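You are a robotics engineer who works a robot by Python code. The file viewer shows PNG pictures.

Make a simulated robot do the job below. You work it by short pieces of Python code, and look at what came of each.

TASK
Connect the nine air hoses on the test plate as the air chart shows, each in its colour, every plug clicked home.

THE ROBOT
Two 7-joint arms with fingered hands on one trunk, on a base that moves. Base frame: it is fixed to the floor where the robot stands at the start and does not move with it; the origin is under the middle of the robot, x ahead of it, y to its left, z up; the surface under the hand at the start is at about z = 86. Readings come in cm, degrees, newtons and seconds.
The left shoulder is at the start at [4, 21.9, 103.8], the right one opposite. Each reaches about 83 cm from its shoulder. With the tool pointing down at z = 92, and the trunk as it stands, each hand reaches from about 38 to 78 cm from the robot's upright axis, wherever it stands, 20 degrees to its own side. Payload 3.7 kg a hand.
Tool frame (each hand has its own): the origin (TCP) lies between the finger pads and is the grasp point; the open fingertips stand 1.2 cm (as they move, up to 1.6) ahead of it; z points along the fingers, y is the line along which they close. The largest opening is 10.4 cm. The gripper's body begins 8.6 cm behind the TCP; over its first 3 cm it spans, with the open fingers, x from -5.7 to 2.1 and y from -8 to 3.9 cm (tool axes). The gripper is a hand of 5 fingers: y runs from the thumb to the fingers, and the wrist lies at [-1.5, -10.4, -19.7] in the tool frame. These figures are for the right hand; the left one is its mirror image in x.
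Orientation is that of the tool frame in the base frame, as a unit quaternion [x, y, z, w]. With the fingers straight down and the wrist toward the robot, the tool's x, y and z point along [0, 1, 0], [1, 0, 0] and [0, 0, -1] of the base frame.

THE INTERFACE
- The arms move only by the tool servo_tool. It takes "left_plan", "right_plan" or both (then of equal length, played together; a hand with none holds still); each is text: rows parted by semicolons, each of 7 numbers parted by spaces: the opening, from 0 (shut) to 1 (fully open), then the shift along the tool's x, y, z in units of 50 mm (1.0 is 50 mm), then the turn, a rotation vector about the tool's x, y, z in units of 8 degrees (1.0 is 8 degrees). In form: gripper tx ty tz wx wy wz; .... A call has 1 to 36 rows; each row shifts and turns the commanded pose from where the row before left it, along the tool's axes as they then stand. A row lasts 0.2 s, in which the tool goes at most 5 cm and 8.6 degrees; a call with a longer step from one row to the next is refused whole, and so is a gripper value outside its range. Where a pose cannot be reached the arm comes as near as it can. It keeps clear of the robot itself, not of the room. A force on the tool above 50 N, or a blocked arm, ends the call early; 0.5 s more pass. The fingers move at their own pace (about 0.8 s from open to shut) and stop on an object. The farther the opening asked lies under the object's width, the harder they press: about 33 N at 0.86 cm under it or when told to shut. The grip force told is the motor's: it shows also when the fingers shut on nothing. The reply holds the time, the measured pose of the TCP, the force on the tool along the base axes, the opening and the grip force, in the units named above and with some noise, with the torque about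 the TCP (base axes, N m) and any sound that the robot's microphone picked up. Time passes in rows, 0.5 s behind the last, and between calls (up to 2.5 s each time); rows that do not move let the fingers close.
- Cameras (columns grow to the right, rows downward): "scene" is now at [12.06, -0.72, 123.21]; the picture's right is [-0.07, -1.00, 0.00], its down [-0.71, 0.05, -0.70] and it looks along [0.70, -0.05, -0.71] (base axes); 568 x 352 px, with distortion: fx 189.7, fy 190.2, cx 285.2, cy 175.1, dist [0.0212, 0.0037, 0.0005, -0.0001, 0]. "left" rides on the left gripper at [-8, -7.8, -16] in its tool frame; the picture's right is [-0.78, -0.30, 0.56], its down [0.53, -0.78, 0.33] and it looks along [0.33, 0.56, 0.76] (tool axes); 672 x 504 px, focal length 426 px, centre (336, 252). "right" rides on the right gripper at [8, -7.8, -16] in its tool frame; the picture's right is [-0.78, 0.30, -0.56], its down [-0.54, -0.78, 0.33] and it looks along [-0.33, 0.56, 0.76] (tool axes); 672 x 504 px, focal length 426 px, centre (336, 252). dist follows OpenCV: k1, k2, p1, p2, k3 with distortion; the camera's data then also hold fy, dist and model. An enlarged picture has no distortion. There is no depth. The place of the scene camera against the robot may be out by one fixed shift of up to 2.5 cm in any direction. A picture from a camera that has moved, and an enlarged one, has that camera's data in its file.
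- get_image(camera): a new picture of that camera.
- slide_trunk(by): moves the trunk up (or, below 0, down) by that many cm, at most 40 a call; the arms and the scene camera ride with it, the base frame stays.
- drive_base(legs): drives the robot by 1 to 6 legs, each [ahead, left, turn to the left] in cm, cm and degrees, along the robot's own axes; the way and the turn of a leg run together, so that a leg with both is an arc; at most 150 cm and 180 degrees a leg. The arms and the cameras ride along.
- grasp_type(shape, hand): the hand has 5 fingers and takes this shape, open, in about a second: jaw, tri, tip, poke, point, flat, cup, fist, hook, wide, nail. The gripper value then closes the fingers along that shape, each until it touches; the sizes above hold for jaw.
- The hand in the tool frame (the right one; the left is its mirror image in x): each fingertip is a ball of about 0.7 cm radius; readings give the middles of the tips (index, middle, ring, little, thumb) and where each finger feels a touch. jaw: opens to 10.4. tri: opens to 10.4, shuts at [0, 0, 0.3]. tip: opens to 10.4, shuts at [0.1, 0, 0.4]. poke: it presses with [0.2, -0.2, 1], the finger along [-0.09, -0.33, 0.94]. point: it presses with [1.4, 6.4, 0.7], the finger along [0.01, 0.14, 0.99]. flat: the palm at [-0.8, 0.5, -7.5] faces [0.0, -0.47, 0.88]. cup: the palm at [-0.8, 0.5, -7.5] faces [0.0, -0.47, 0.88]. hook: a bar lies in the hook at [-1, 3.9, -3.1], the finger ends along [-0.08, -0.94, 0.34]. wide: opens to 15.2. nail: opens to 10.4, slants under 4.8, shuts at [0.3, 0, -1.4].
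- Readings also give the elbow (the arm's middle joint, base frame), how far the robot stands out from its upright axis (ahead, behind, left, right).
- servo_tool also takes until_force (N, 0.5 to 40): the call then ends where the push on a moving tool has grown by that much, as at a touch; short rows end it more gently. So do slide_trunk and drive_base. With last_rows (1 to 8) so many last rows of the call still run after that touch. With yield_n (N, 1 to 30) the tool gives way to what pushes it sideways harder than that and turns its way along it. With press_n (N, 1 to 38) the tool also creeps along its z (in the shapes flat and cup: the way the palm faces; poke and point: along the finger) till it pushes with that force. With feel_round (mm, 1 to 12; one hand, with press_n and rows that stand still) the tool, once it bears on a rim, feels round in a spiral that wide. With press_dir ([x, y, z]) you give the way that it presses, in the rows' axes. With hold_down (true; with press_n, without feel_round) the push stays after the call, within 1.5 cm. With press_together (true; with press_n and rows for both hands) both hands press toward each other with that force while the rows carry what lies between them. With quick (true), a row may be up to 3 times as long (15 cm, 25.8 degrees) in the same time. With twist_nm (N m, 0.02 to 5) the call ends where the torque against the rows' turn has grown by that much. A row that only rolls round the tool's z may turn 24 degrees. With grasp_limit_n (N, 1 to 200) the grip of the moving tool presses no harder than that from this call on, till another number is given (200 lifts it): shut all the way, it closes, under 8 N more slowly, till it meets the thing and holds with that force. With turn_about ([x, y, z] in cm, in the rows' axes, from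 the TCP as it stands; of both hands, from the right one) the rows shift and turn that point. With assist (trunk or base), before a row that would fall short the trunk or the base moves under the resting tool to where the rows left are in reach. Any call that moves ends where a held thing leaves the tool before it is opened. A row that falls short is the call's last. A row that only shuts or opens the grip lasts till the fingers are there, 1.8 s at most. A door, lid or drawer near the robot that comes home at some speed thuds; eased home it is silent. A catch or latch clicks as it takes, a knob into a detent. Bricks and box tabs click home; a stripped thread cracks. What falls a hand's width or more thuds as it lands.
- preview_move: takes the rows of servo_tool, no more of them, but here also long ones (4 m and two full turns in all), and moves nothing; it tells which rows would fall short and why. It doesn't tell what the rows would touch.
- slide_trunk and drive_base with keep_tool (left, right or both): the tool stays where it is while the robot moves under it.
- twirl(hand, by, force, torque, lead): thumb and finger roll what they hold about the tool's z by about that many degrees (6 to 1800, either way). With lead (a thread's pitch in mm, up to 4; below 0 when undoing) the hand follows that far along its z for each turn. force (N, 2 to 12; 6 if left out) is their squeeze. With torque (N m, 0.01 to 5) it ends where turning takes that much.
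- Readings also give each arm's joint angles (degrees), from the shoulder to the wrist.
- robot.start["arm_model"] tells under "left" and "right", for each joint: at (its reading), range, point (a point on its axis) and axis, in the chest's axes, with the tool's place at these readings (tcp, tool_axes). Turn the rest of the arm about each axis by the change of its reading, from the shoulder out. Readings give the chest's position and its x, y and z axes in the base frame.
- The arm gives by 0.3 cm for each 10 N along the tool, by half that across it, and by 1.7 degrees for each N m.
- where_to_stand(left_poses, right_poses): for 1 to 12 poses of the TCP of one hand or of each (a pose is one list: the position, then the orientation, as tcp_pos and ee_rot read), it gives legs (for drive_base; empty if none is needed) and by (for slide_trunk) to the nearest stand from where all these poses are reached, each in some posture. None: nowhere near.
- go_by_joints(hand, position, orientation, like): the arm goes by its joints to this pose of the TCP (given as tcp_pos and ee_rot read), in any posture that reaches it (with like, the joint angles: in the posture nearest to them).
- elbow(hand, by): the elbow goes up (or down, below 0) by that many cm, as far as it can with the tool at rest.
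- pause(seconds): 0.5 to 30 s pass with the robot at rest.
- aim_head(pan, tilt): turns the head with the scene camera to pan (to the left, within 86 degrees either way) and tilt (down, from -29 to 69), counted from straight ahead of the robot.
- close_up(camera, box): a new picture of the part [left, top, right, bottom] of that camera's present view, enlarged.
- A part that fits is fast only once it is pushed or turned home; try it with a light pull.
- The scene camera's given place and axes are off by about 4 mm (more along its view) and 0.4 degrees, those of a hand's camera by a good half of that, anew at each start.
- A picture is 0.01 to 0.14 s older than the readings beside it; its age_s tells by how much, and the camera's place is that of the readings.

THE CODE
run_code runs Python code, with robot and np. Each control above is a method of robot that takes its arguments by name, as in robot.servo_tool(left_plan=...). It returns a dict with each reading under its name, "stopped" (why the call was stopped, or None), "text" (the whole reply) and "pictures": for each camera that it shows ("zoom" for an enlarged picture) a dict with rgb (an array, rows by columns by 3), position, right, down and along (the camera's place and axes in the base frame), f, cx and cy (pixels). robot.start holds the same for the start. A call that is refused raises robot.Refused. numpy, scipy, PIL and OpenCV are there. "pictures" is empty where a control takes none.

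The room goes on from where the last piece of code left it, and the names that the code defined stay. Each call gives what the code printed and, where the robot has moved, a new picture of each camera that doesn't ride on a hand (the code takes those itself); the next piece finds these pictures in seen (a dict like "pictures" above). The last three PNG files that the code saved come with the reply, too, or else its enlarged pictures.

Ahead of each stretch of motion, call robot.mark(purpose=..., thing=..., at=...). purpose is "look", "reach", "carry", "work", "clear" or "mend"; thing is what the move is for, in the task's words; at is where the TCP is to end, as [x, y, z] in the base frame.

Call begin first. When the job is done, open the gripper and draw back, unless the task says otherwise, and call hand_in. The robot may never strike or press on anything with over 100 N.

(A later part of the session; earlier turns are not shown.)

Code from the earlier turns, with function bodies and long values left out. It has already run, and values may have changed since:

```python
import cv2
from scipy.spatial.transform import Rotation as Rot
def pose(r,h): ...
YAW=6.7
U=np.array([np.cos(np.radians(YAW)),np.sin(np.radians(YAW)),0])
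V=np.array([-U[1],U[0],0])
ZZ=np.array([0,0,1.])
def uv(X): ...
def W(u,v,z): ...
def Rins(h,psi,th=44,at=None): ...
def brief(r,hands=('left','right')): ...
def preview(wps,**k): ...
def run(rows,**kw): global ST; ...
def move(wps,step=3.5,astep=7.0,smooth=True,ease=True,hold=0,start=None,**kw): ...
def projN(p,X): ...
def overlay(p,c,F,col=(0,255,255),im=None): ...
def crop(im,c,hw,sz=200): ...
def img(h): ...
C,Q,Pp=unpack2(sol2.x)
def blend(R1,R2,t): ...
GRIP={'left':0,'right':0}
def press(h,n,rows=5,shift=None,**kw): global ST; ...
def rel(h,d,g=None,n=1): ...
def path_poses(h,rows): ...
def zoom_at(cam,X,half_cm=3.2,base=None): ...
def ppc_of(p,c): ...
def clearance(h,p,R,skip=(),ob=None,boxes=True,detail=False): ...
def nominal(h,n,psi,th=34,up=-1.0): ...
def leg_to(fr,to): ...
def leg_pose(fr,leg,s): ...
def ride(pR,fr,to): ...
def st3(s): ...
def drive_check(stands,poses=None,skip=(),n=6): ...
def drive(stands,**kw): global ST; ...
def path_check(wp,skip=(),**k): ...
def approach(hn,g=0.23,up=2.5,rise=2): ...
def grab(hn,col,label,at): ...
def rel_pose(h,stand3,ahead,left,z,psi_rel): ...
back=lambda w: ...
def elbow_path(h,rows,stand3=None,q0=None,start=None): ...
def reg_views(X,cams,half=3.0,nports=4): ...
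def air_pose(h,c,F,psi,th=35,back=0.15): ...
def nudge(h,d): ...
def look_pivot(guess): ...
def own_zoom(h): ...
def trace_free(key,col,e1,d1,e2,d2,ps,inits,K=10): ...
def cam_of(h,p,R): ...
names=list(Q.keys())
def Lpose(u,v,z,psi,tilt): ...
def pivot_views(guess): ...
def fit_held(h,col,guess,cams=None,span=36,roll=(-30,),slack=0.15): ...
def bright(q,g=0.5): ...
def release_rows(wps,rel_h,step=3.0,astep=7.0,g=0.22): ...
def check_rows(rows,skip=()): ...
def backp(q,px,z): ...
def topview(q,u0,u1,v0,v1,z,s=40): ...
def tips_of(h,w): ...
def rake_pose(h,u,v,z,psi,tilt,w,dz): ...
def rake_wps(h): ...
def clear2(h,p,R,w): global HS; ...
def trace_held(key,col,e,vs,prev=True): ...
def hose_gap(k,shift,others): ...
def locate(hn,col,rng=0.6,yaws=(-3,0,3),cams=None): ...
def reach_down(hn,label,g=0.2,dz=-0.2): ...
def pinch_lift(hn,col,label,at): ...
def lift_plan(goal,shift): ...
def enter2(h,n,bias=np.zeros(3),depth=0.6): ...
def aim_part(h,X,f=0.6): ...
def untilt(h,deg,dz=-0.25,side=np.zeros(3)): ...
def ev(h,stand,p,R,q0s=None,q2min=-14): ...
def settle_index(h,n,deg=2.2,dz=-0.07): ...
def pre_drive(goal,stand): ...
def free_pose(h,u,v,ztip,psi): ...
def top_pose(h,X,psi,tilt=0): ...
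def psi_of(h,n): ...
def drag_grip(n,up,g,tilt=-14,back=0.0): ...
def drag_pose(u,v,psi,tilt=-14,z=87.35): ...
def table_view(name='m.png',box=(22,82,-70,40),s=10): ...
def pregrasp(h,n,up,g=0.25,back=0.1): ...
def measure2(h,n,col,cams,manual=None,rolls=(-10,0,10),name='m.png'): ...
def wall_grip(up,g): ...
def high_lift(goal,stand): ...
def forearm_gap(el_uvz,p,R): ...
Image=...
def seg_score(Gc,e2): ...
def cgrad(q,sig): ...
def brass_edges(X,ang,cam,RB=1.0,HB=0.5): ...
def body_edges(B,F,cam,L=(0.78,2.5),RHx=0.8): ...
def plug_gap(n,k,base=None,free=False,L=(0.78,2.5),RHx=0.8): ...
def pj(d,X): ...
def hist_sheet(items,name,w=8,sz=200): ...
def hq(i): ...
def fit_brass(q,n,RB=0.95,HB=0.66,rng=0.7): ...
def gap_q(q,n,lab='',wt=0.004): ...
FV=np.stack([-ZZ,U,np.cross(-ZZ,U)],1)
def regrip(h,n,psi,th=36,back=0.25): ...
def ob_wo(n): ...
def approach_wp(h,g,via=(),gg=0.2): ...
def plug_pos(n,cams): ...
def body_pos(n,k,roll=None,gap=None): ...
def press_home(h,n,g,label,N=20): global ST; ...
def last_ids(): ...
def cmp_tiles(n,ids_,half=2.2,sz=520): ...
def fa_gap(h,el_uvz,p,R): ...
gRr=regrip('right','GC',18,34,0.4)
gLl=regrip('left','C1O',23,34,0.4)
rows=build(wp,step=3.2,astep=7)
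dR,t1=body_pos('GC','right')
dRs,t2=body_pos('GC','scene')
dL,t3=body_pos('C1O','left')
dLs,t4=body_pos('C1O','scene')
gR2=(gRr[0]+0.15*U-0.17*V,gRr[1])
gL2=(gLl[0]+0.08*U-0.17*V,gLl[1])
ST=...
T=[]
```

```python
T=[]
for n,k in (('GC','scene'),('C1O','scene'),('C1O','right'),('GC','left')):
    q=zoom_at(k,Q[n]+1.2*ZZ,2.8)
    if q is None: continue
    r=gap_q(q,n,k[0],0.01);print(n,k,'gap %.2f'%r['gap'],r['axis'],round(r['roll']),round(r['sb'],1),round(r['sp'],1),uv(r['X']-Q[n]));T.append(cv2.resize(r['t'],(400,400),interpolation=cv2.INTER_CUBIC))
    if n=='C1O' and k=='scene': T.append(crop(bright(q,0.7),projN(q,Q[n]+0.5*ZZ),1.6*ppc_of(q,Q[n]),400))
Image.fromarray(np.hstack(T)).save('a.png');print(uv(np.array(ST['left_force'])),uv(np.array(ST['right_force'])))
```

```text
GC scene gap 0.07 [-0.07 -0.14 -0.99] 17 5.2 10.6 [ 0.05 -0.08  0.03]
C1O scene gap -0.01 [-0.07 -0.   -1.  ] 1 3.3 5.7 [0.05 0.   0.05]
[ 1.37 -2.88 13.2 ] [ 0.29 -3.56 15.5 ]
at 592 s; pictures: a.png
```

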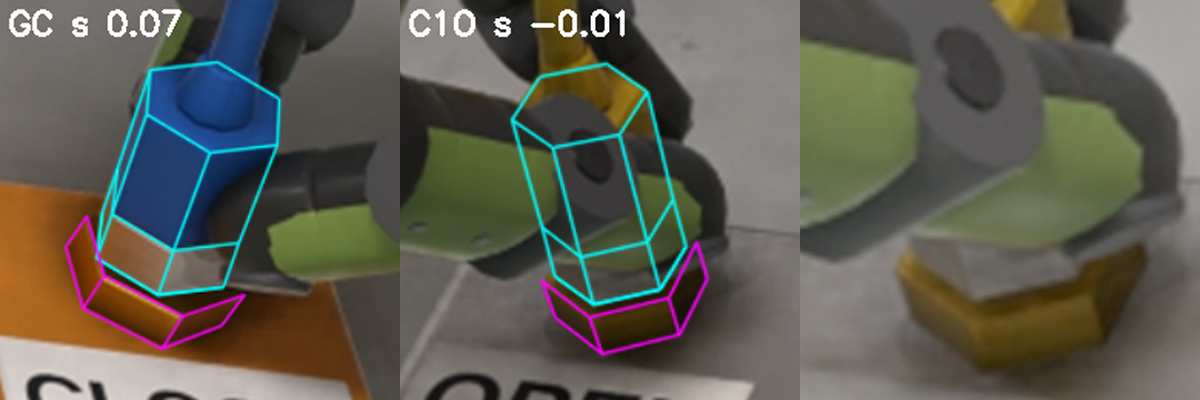

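```python
robot.mark(purpose='work',thing='press home: blue plug in GRIPPER CLOSE',at=(pose(ST,'right')[0]-0.3*V-0.1*ZZ).round(1).tolist())
press('right',17,5,shift=-0.12*U-0.3*V,grasp_limit_n=22)
o=plug_pos('GC',['scene'])
gO=regrip('left','OUT',5,31,0.5);preO=gO[0]-gO[1][:,2]*3+0.6*ZZ
pR,RR=pose(ST,'right');pL,RL=pose(ST,'left')
Rp=Rins('right',35,30)
wps={'left':[(W(58,17.5,99.5),blend(RL,gO[1],0.3),0.24),(W(68,16.5,101),blend(RL,gO[1],0.9),0.24),(preO,gO[1],0.24)],
     'right':[(W(58,-45,99.5),blend(RR,Rp,0.2),0.3),(W(58.5,-47.5,104),blend(RR,Rp,0.7),0.5),(W(58.5,-48.5,107),Rp,0.6)]}
rows,wp=release_rows(wps,['left','right'],step=3.0,astep=6)
check_rows(rows,skip=('GC','C1O','OUT'))
for h in rows:
    el,q=elbow_path(h,rows[h]);print(h,el[::2].round(0).tolist(),q.round(0),min(fa_gap(h,e,p,R) for e,(p,R) in zip(el,path_poses(h,rows[h]))))
print([clearance('left',p,R,ob=ob_wo('OUT'),detail=True) for p,R in path_poses('left',rows['left'])])
```

```text
t 593.4 stopped: None | base [7.62, -14.38, 16.5] chest z 117.94
  right uvz [ 57.32 -41.16  93.03] F [1.1, -5.7, 15.2] T [0.12, 0.02, 0.0] w 0.85 gf 22.2 q [9, 72, -11, 100, 99, -49, 11]
  >> left_touch: [[-0.17, 0.65, 0.2], -, -, -, [-0.21, -0.49, 0.17]]
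  >> right_touch: [[0.31, 0.4, 0.34], -, -, -, [0.4, -0.53, 0.37]]
  >> right joints allow a turn about the tool's z of: [190.0, -100.0]
  >> stops so far: 1
   moved [-0.18 -0.22 -0.31]
GC scene gap -0.01 [-0.03 -0.04 -1.  ] roll 16 (5.3 12.2) port shift [ 0.05 -0.09  0.03] on plane [ 0.08 -0.11  0.  ]
13 rows every row is in reach
left clear [0.6, 0.6, 0.2, 1.2, 3.6, 5.2, 6.0, 7.3, 7.3, 5.0, 2.6, 1.1, 0.9]
right clear [0.9, 0.9, 1.3, 2.2, 3.3, 4.4, 5.3, 6.3, 7.3, 8.1, 8.8, 9.4, 9.7]
elbow -65.8
hand gap 51.9
left [[19.0, 35.0, 109.0], [18.0, 36.0, 110.0], [17.0, 36.0, 112.0], [21.0, 35.0, 113.0], [26.0, 31.0, 113.0], [30.0, 27.0, 113.0], [32.0, 24.0, 112.0]] [ 77.  27. -66.  49.  85. -51.  23.] 15.1
right [[22.0, -65.0, 109.0], [22.0, -66.0, 110.0], [23.0, -66.0, 111.0], [25.0, -65.0, 111.0], [27.0, -64.0, 111.0], [29.0, -63.0, 111.0], [30.0, -62.0, 111.0]] [ 53.  66. -18.  73. 105. -96. -11.] 16.2
['0.0 plug C1O s16', '0.0 plug C1O s16', '0.2 hose 2A s16', '1.2 hose 2A s16', '3.6 hose 2A s16', '5.2 hose 2A s16', '6.0 hose 2A s16', '7.3 hose 2A s16', '7.3 hose red s2', '5.0 hose red s0', '2.6 hose red s0', '1.1 hose red s0', '0.9 hose red s16']
at 593 s; pictures: scene, m.png
```

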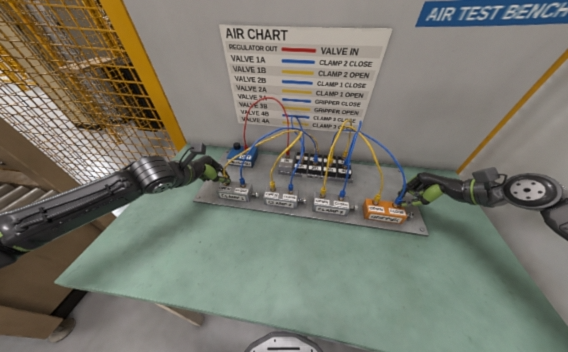

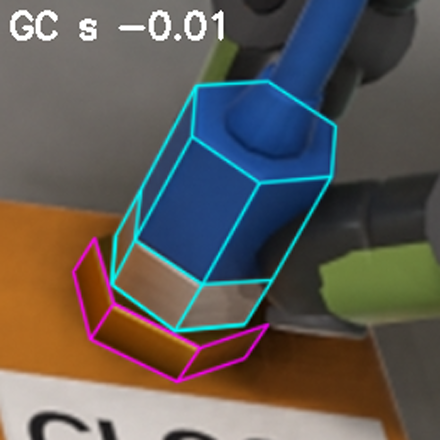

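```python
def soft_release(rows,hs,g=0.24):
    for h in hs:
        f=np.array(ST[h+'_force']);rows[h]=rel(h,f*np.array([0.015,0.015,0.015]),g=g)+rel(h,0*ZZ,g=g)+rows[h][2:]
    return rows
rows,wp=release_rows(wps,['left','right'],step=3.0,astep=6,g=0.24);rows=soft_release(rows,['left','right'])
robot.mark(purpose='reach',thing='red plug in REGULATOR OUT (stands 3 mm proud)',at=gO[0].round(1).tolist())
run(rows)
print('to pre',uv(preO-pose(ST,'left')[0]))
dL,t3=body_pos('OUT','left');dLs,t4=body_pos('OUT','scene')
T=[t3,t4]
for n,k in (('GC','scene'),('C1O','scene')):
    q=zoom_at(k,Q[n]+1.2*ZZ,2.8);r=gap_q(q,n,k[0],0.01);print(n,k,'gap %.2f'%r['gap'],r['axis'],round(r['roll']),round(r['sb'],1),round(r['sp'],1));T.append(cv2.resize(r['t'],(440,440),interpolation=cv2.INTER_CUBIC))
Image.fromarray(np.hstack(T)).save('a.png')
```

```text
t 596.4 stopped: None | base [7.62, -14.37, 16.5] chest z 118.04
  left uvz [73.46 12.17 96.06] F [-0.4, 0.3, -1.0] T [0.02, -0.04, -0.02] w 2.57 gf 0.0 q [75, 26, -66, 47, 85, -51, 22]
  right uvz [ 58.53 -48.16 106.2 ] F [0.6, -0.3, -1.1] T [0.01, -0.04, 0.02] w 6.35 gf 0.1 q [48, 66, -17, 76, 105, -94, -10]
  >> left joints allow a turn about the tool's z of: [30.0, -60.0]
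  >> right joints allow a turn about the tool's z of: [150.0, -50.0]
  >> stops so far: 1
to pre [-0.02 -0.1   1.23]
OUT left offset [0.19 0.07] score 14.7
OUT scene offset [0.16 0.02] score 12.7
GC scene gap -0.01 [ 0.   -0.03 -1.  ] 15 5.4 13.1
C1O scene gap -0.05 [-0.02  0.01 -1.  ] 2 5.0 12.4
at 596 s; pictures: scene, a.png
```

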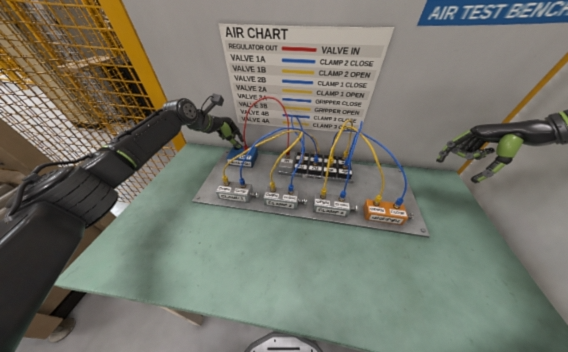

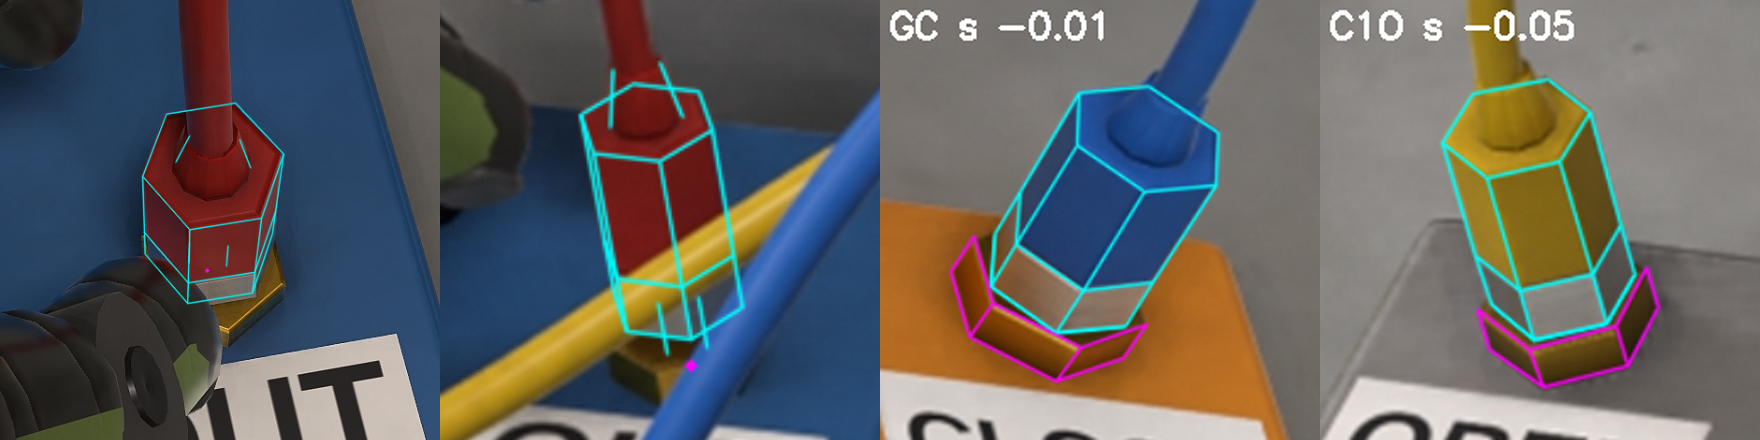

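```python
ob=ob_wo('OUT');kn=(ob[0][-1:],ob[1][-1:],ob[2][-1:]);print(kn[2])
kn=(np.array([W(75.8,15.2,92.2)]),np.array([1.8]),['knob'])
for psi in (5,15,25):
    for th in (26,31):
        g=regrip('left','OUT',psi,th,0.5);p=g[0]+0.18*U+0.05*V
        print(psi,th,[clearance('left',p-d*ZZ,g[1],ob=kn,boxes=False,detail=True) for d in (0,0.6,1.1)],uv(p))
q=zoom_at('scene',W(75,13.5,94),6);im=np.ascontiguousarray(bright(q,0.7))
c=projN(q,W(75.8,15.2,92.2));cv2.circle(im,tuple(c.round().astype(int)),int(1.8*ppc_of(q,W(75.8,15.2,92.2))),(0,255,255),1)
Image.fromarray(im).save('a.png')
```

```text
['knob']
5 26 ['1.4 knob s47', '0.8 knob s47', '0.3 knob s47'] [73.85 10.56 94.13]
5 31 ['1.0 knob s47', '0.4 knob s47', '-0.1 knob s47'] [73.85 10.59 94.12]
15 26 ['1.5 knob s47', '0.9 knob s47', '0.4 knob s47'] [73.84 10.55 94.13]
15 31 ['1.1 knob s47', '0.5 knob s47', '0.1 knob s47'] [73.83 10.59 94.12]
25 26 ['1.7 knob s2', '1.1 knob s47', '0.7 knob s47'] [73.82 10.54 94.13]
25 31 ['1.4 knob s47', '0.9 knob s47', '0.4 knob s47'] [73.8  10.58 94.12]
at 596 s; pictures: a.png
```

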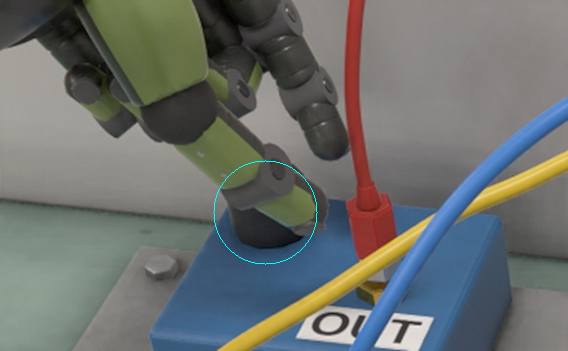

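```python
g=regrip('left','OUT',10,26,0.5);g=(g[0]+0.18*U+0.03*V,g[1])
print([clearance('left',g[0]-d*ZZ,g[1],ob=ob_wo('OUT'),detail=True) for d in (0,0.8)])
r=preview({'left':[(g[0],g[1],0.24)]}) if False else None
press_home('left','OUT',g,'red plug in REGULATOR OUT',N=18)
T=[]
for k in ('scene','right','left'):
    q=zoom_at(k,Q['OUT']+1.2*ZZ,2.8)
    if q is None: continue
    r=gap_q(q,'OUT',k[0],0.01);print(k,'gap %.2f'%r['gap'],r['axis'],round(r['roll']),round(r['sb'],1),round(r['sp'],1),uv(r['X']-Q['OUT']));T.append(cv2.resize(r['t'],(440,440),interpolation=cv2.INTER_CUBIC))
Image.fromarray(np.hstack(T)).save('a.png');print(uv(np.array(ST['left_force'])))
```

```text
['1.4 knob s47', '0.6 knob s47']
t 597.6 stopped: None | base [7.62, -14.37, 16.5] chest z 118.04
  left uvz [73.97 10.51 93.98] F [0.0, 0.7, 0.2] T [-0.02, 0.01, 0.01] w 2.57 gf 0.1 q [75, 26, -71, 53, 74, -47, 36]
  >> left joints allow a turn about the tool's z of: [40.0, -60.0]
  >> stops so far: 1
   err left [ 0.13 -0.02 -0.15] deg 0.3
t 599.1 stopped: None | base [7.62, -14.38, 16.5] chest z 118.04
  left uvz [73.82 10.5  94.17] F [-0.7, -3.6, -0.1] T [-0.02, 0.04, -0.01] w 0.88 gf 20.1 q [75, 26, -71, 53, 74, -47, 36]
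  >> left_touch: [[0.04, 0.5, 0.13], -, -, -, [0.27, -0.8, 0.21]]
  >> left joints allow a turn about the tool's z of: [40.0, -60.0]
  >> stops so far: 1
t 600.9 stopped: None | base [7.63, -14.37, 16.5] chest z 118.05
  left uvz [74.25 10.37 93.48] F [0.5, -2.5, 13.5] T [-0.04, 0.03, 0.05] w 0.76 gf 22.1 q [74, 25, -70, 52, 74, -46, 34]
  >> left_touch: [[-0.08, 0.31, 0.21], -, -, -, [-0.11, -0.71, 0.03]]
  >> left joints allow a turn about the tool's z of: [40.0, -60.0]
  >> stops so far: 1
   moved [ 0.43 -0.13 -0.69]
scene gap 0.75 [ 0.06 -0.09 -0.99] 29 2.3 3.7 [0.09 0.04 0.1 ]
left gap -0.30 [-0.12 -0.04 -0.99] 35 2.0 2.3 [ 0.36 -0.68  0.18]
[ 0.2  -2.54 13.5 ]
at 601 s; pictures: scene, a.png
```

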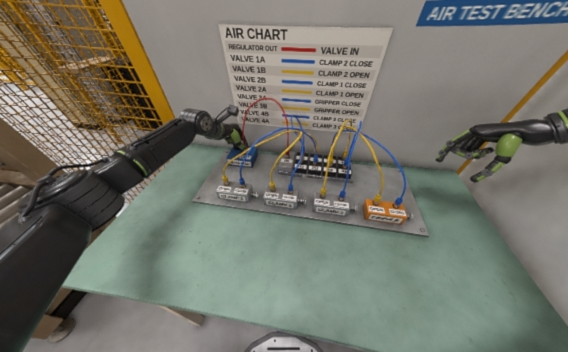

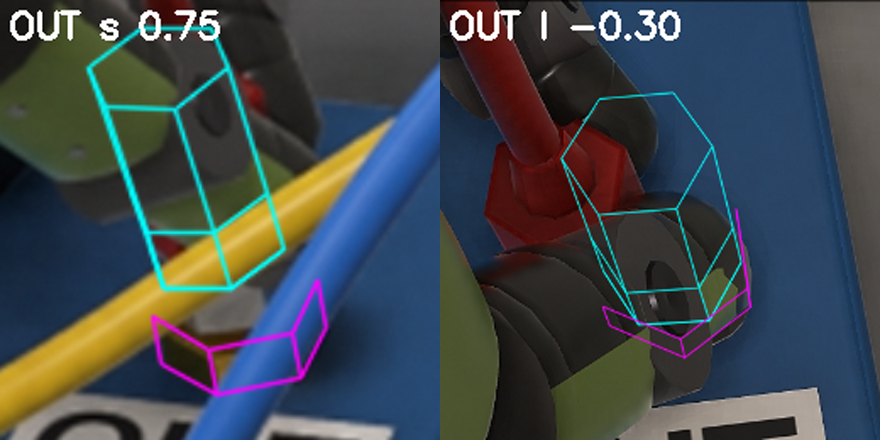

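```python
T=[]
for k,off in (('scene',0.09*U+0.04*V+0.1*ZZ),('left',0.19*U+0.07*V)):
    c0=Q['OUT']+off+1.28*ZZ;q=zoom_at(k,c0,2.6);F2=FV@Rot.from_euler('x',31+30,degrees=True).as_matrix()
    im=np.ascontiguousarray(bright(q,0.6));T.append(crop(im,projN(q,c0),2.3*ppc_of(q,c0),400))
    im=overlay(q,c0,F2,im=im.copy())
    for e in projN(q,brass_edges(Q['OUT']+off,YAW,q['position'],0.95,0.66)): cv2.line(im,tuple(e[0].round().astype(int)),tuple(e[1].round().astype(int)),(255,0,255),1,cv2.LINE_AA)
    T.append(crop(im,projN(q,c0),2.3*ppc_of(q,c0),400))
Image.fromarray(np.hstack(T)).save('a.png')
```

```text
at 601 s; pictures: a.png
```

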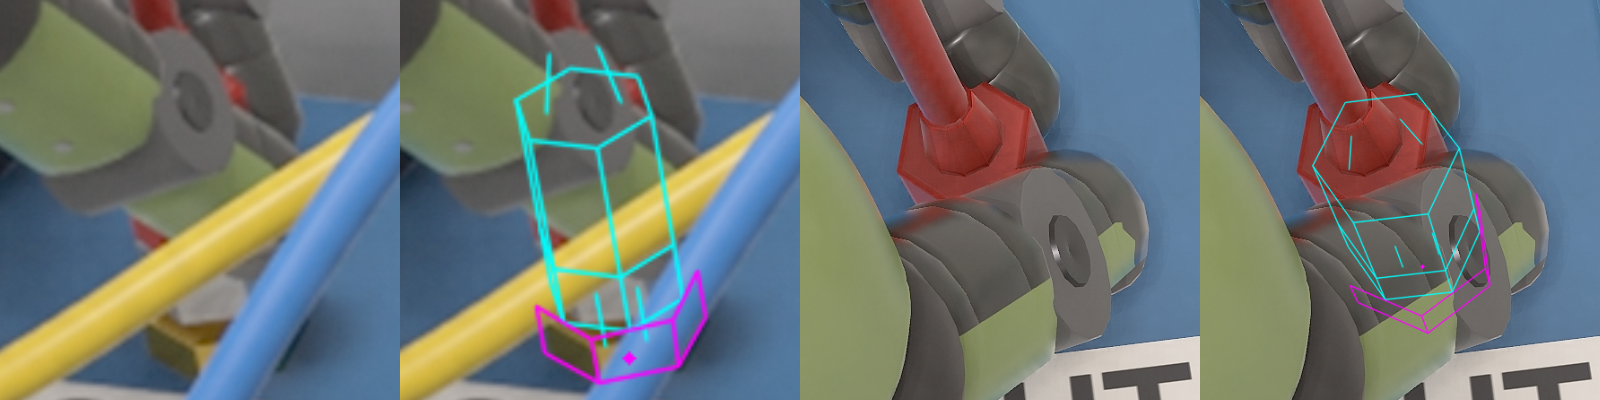

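```python
robot.mark(purpose='work',thing='press home: red plug in REGULATOR OUT',at=(pose(ST,'left')[0]-0.25*U-0.12*V-0.2*ZZ).round(1).tolist())
press('left',17,5,shift=-0.28*U-0.12*V,grasp_limit_n=22)
T=[]
for k,off in (('scene',0.09*U+0.04*V+0.1*ZZ),('left',0.19*U+0.07*V)):
    c0=Q['OUT']+off+1.28*ZZ;q=zoom_at(k,c0,2.6);F2=FV@Rot.from_euler('x',31+30,degrees=True).as_matrix()
    im=np.ascontiguousarray(bright(q,0.6));T.append(crop(im,projN(q,c0),2.3*ppc_of(q,c0),400))
    im=overlay(q,c0,F2,im=im.copy())
    for e in projN(q,brass_edges(Q['OUT']+off,YAW,q['position'],0.95,0.66)): cv2.line(im,tuple(e[0].round().astype(int)),tuple(e[1].round().astype(int)),(255,0,255),1,cv2.LINE_AA)
    T.append(crop(im,projN(q,c0),2.3*ppc_of(q,c0),400))
Image.fromarray(np.hstack(T)).save('a.png')
pL,RL=pose(ST,'left');Rl=Rins('left',15,30)
wps={'left':[(W(72,14.5,100.5),blend(RL,Rl,0.3),0.26),(W(66,20,103),blend(RL,Rl,0.8),0.45),(W(61,24,104),Rl,0.6)]}
rows,wp=release_rows(wps,['left'],step=3.0,astep=6,g=0.24);rows=soft_release(rows,['left'])
check_rows(rows,skip=('OUT',));print([clearance('left',p,R,ob=ob_wo('OUT'),detail=True) for p,R in path_poses('left',rows['left'])])
el,q=elbow_path('left',rows['left']);print(el[-1],q.round(0))
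```

```text
t 602.1 stopped: None | base [7.62, -14.38, 16.5] chest z 118.06
  left uvz [73.93 10.07 93.35] F [2.5, -4.6, 15.8] T [-0.04, -0.02, 0.05] w 0.76 gf 21.5 q [74, 25, -70, 52, 74, -45, 35]
  >> left_touch: [[-0.11, 0.23, 0.21], -, -, -, [-0.15, -0.76, 0.11]]
  >> left joints allow a turn about the tool's z of: [40.0, -60.0]
  >> stops so far: 1
   moved [-0.32 -0.3  -0.13]
12 rows every row is in reach
left clear [0.7, 0.7, 0.1, 0.9, 2.3, 4.3, 6.7, 9.3, 11.2, 11.8, 12.6, 13.1]
hand gap 52.3
['0.9 knob s47', '0.9 knob s47', '1.1 hose red s17', '0.9 hose red s0', '2.3 hose red s0', '4.3 hose red s0', '6.7 hose red s0', '9.3 hose red s0', '11.2 hose 2A s16', '11.8 hose 2A s16', '12.6 hose 2A s16', '13.1 hose 2A s16']
[ 19.67  35.75 114.27] [ 75.  58. -63.  82.  86. -57.  36.]
at 602 s; pictures: scene, a.png
```

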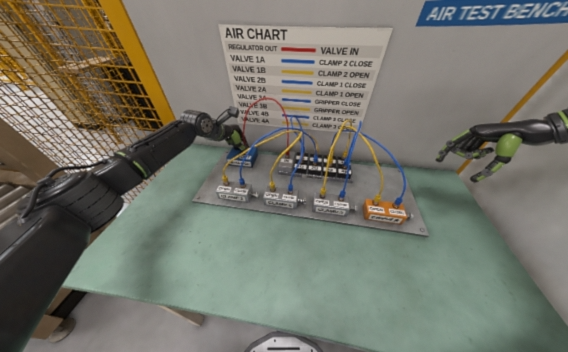

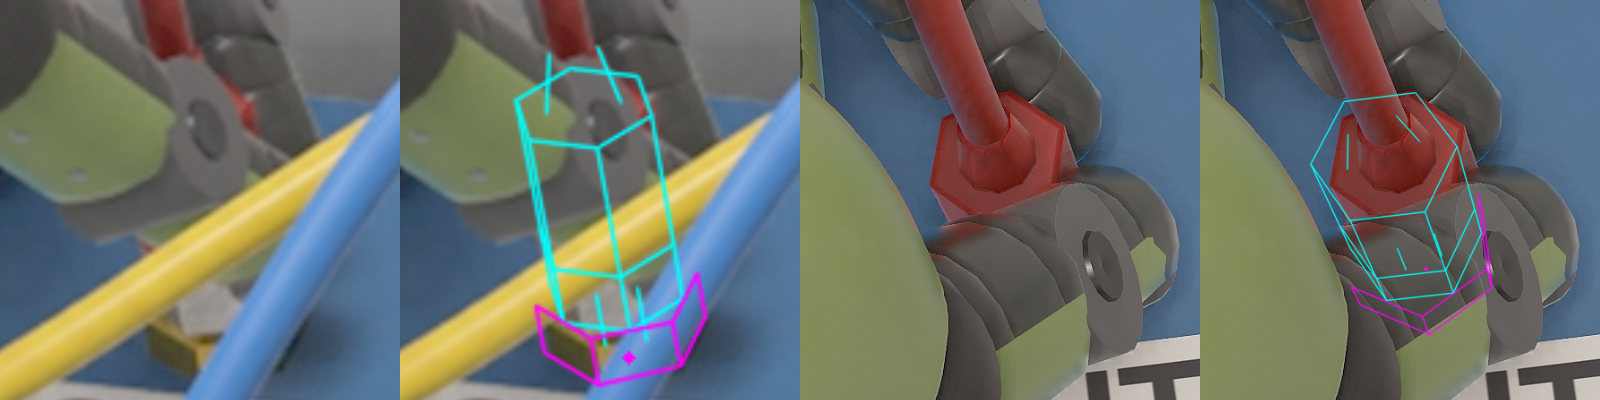

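```python
f=np.array(ST['left_force']);g_=0.24
rows['left']=rel('left',np.r_[f[:2]*0.04,0.95],g=0)+rel('left',0.35*ZZ,g=g_)+rel('left',0*ZZ,g=g_)+rows['left'][2:]
robot.mark(purpose='clear',thing='red plug in REGULATOR OUT',at=wps['left'][-1][0].round(1).tolist())
run(rows)
bs={k:img(k) for k in ('left','right','scene')};T=[]
for n in names:
    rs=[]
    for k in ('left','scene','right'):
        q=zoom_at(k,Q[n]+1.2*ZZ,2.8,bs[k])
        if q is None: continue
        try: rs.append((k,gap_q(q,n,k[0],0.01)))
        except Exception as e: pass
    rs.sort(key=lambda t:-(t[1]['sb']*2+t[1]['sp']))
    print(n,' | '.join('%s gap %.2f (%.1f %.1f)'%(k,r['gap'],r['sb'],r['sp']) for k,r in rs[:2]));T.append(rs[0][1]['t'])
Image.fromarray(np.vstack([np.hstack(T[i:i+6]) for i in range(0,len(T),6)])).save('g1.png')
z=robot.close_up(camera='scene',box=[195,80,435,240])['pictures']['zoom'];im=Image.fromarray(np.asarray(z['rgb']));im.resize((im.width*2,im.height*2),Image.LANCZOS).save('g3.png')
```

```text
t 605.8 stopped: None | base [7.62, -14.37, 16.5] chest z 118.07
  left uvz [ 60.84  23.99 104.2 ] F [0.0, 0.1, 0.4] T [0.0, -0.02, 0.02] w 6.13 gf 0.0 q [74, 58, -61, 81, 86, -59, 35]
  >> left joints allow a turn about the tool's z of: [80.0, -110.0]
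  >> stops so far: 1
IN scene gap -0.08 (4.8 12.3) | right gap -0.02 (3.8 13.7)
1A scene gap -0.10 (2.7 10.0) | right gap 0.26 (3.2 5.8)
1B right gap -0.05 (5.5 15.3) | scene gap -0.09 (3.2 9.3)
C2O scene gap 0.04 (5.1 13.3) | right gap 0.06 (3.9 12.1)
C2C right gap -0.04 (5.6 15.5) | scene gap -0.05 (5.3 12.2)
C3O scene gap -0.01 (5.2 12.4) | right gap -0.03 (4.0 11.3)
C3C right gap -0.07 (5.1 15.6) | scene gap -0.03 (5.0 12.1)
GO right gap 0.02 (5.4 13.1) | scene gap -0.01 (5.1 12.4)
GC right gap -0.03 (5.6 13.0) | scene gap -0.01 (5.3 13.2)
2A right gap -0.02 (6.4 15.8) | scene gap 0.23 (2.6 8.9)
2B scene gap 0.02 (4.5 12.0) | right gap 0.01 (3.9 10.2)
3A right gap -0.01 (3.8 9.6) | scene gap 0.13 (2.2 6.7)
3B right gap 0.03 (3.5 15.1) | scene gap 0.01 (3.4 7.2)
4A right gap -0.07 (5.4 15.0) | scene gap 0.12 (3.3 11.4)
4B right gap -0.05 (5.6 14.6) | scene gap -0.03 (4.5 12.3)
OUT left gap -0.05 (5.8 15.2) | scene gap -0.11 (2.2 7.8)
C1O left gap 0.05 (6.1 14.5) | scene gap -0.07 (5.1 12.2)
C1C left gap -0.01 (6.0 11.9) | right gap -0.01 (4.5 13.4)
at 606 s; pictures: scene, g1.png, g3.png
```

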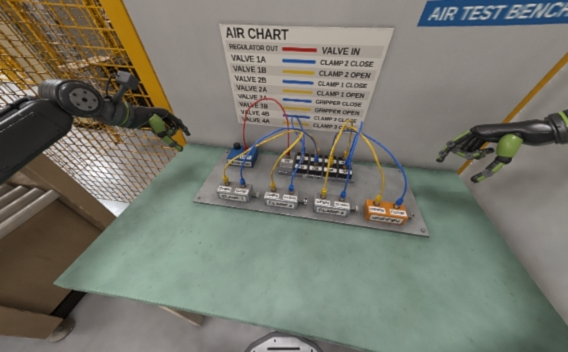

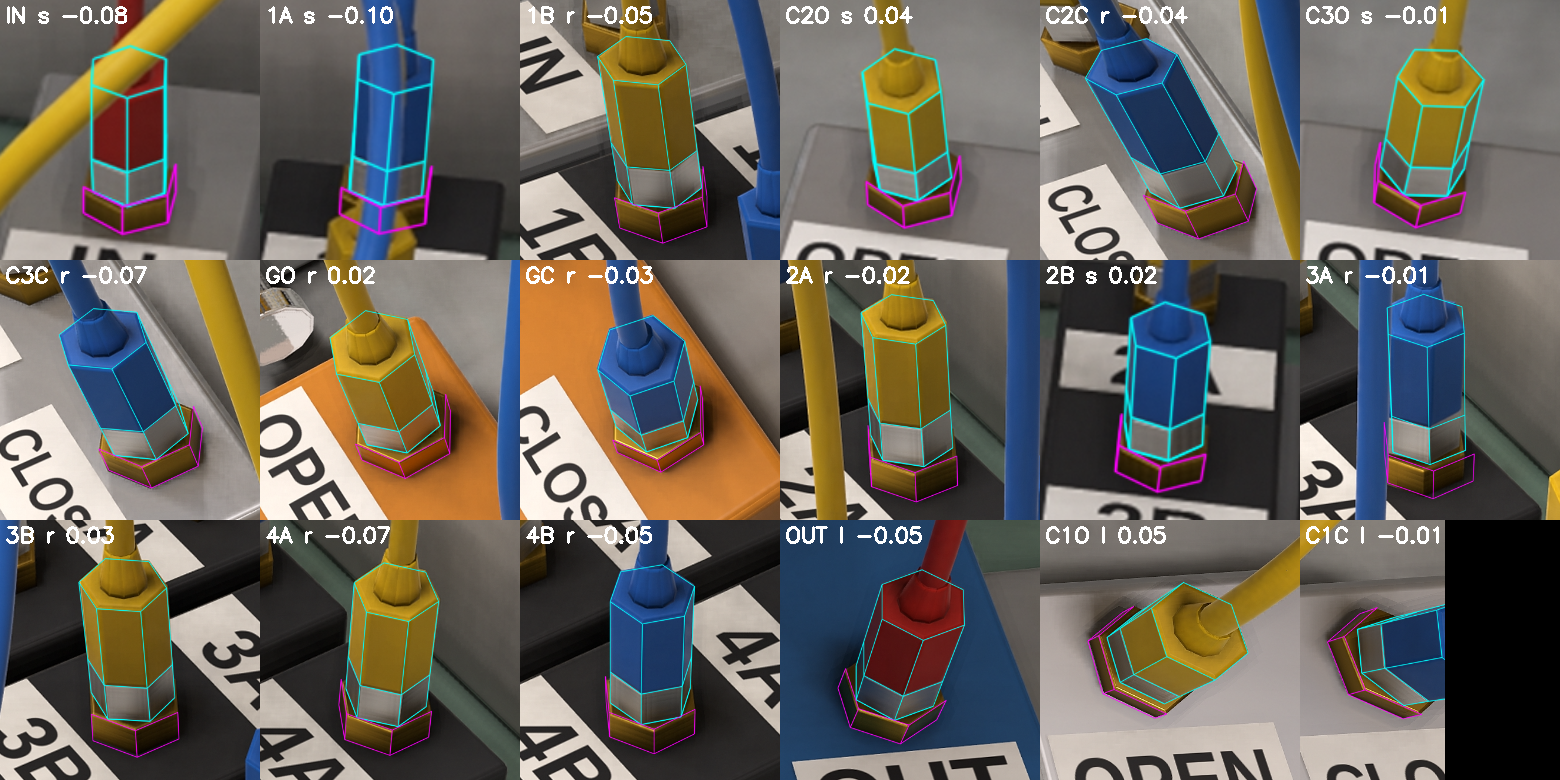

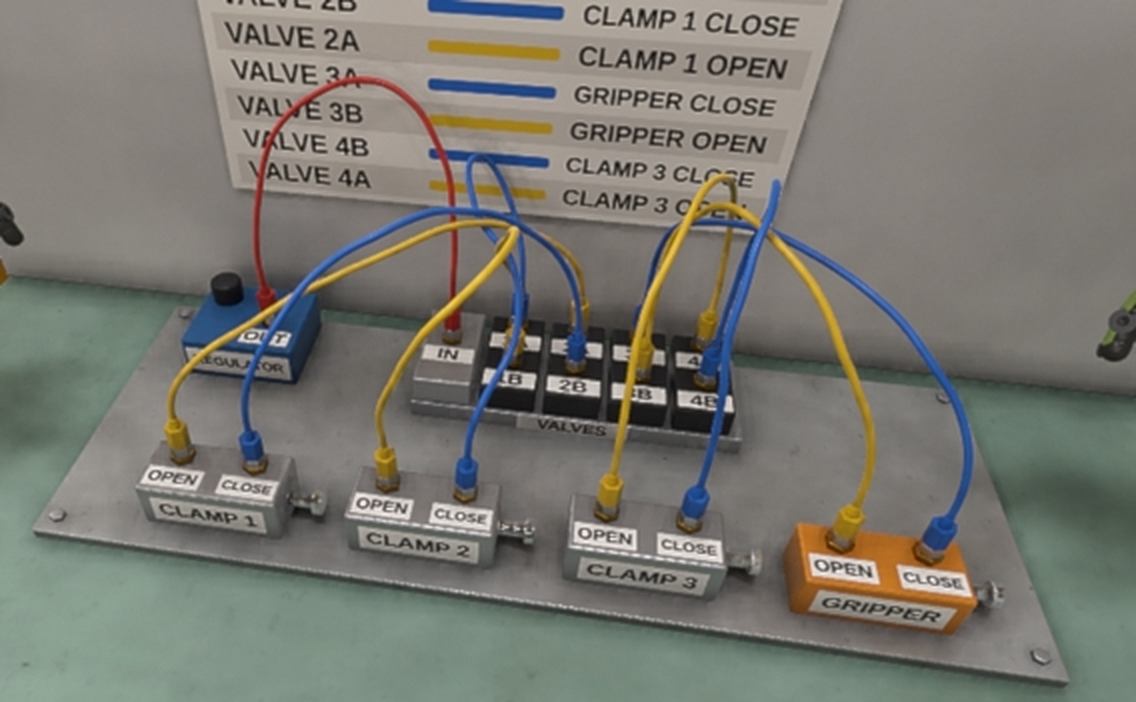

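Request:
hand_in()

```text
Handed in.
```

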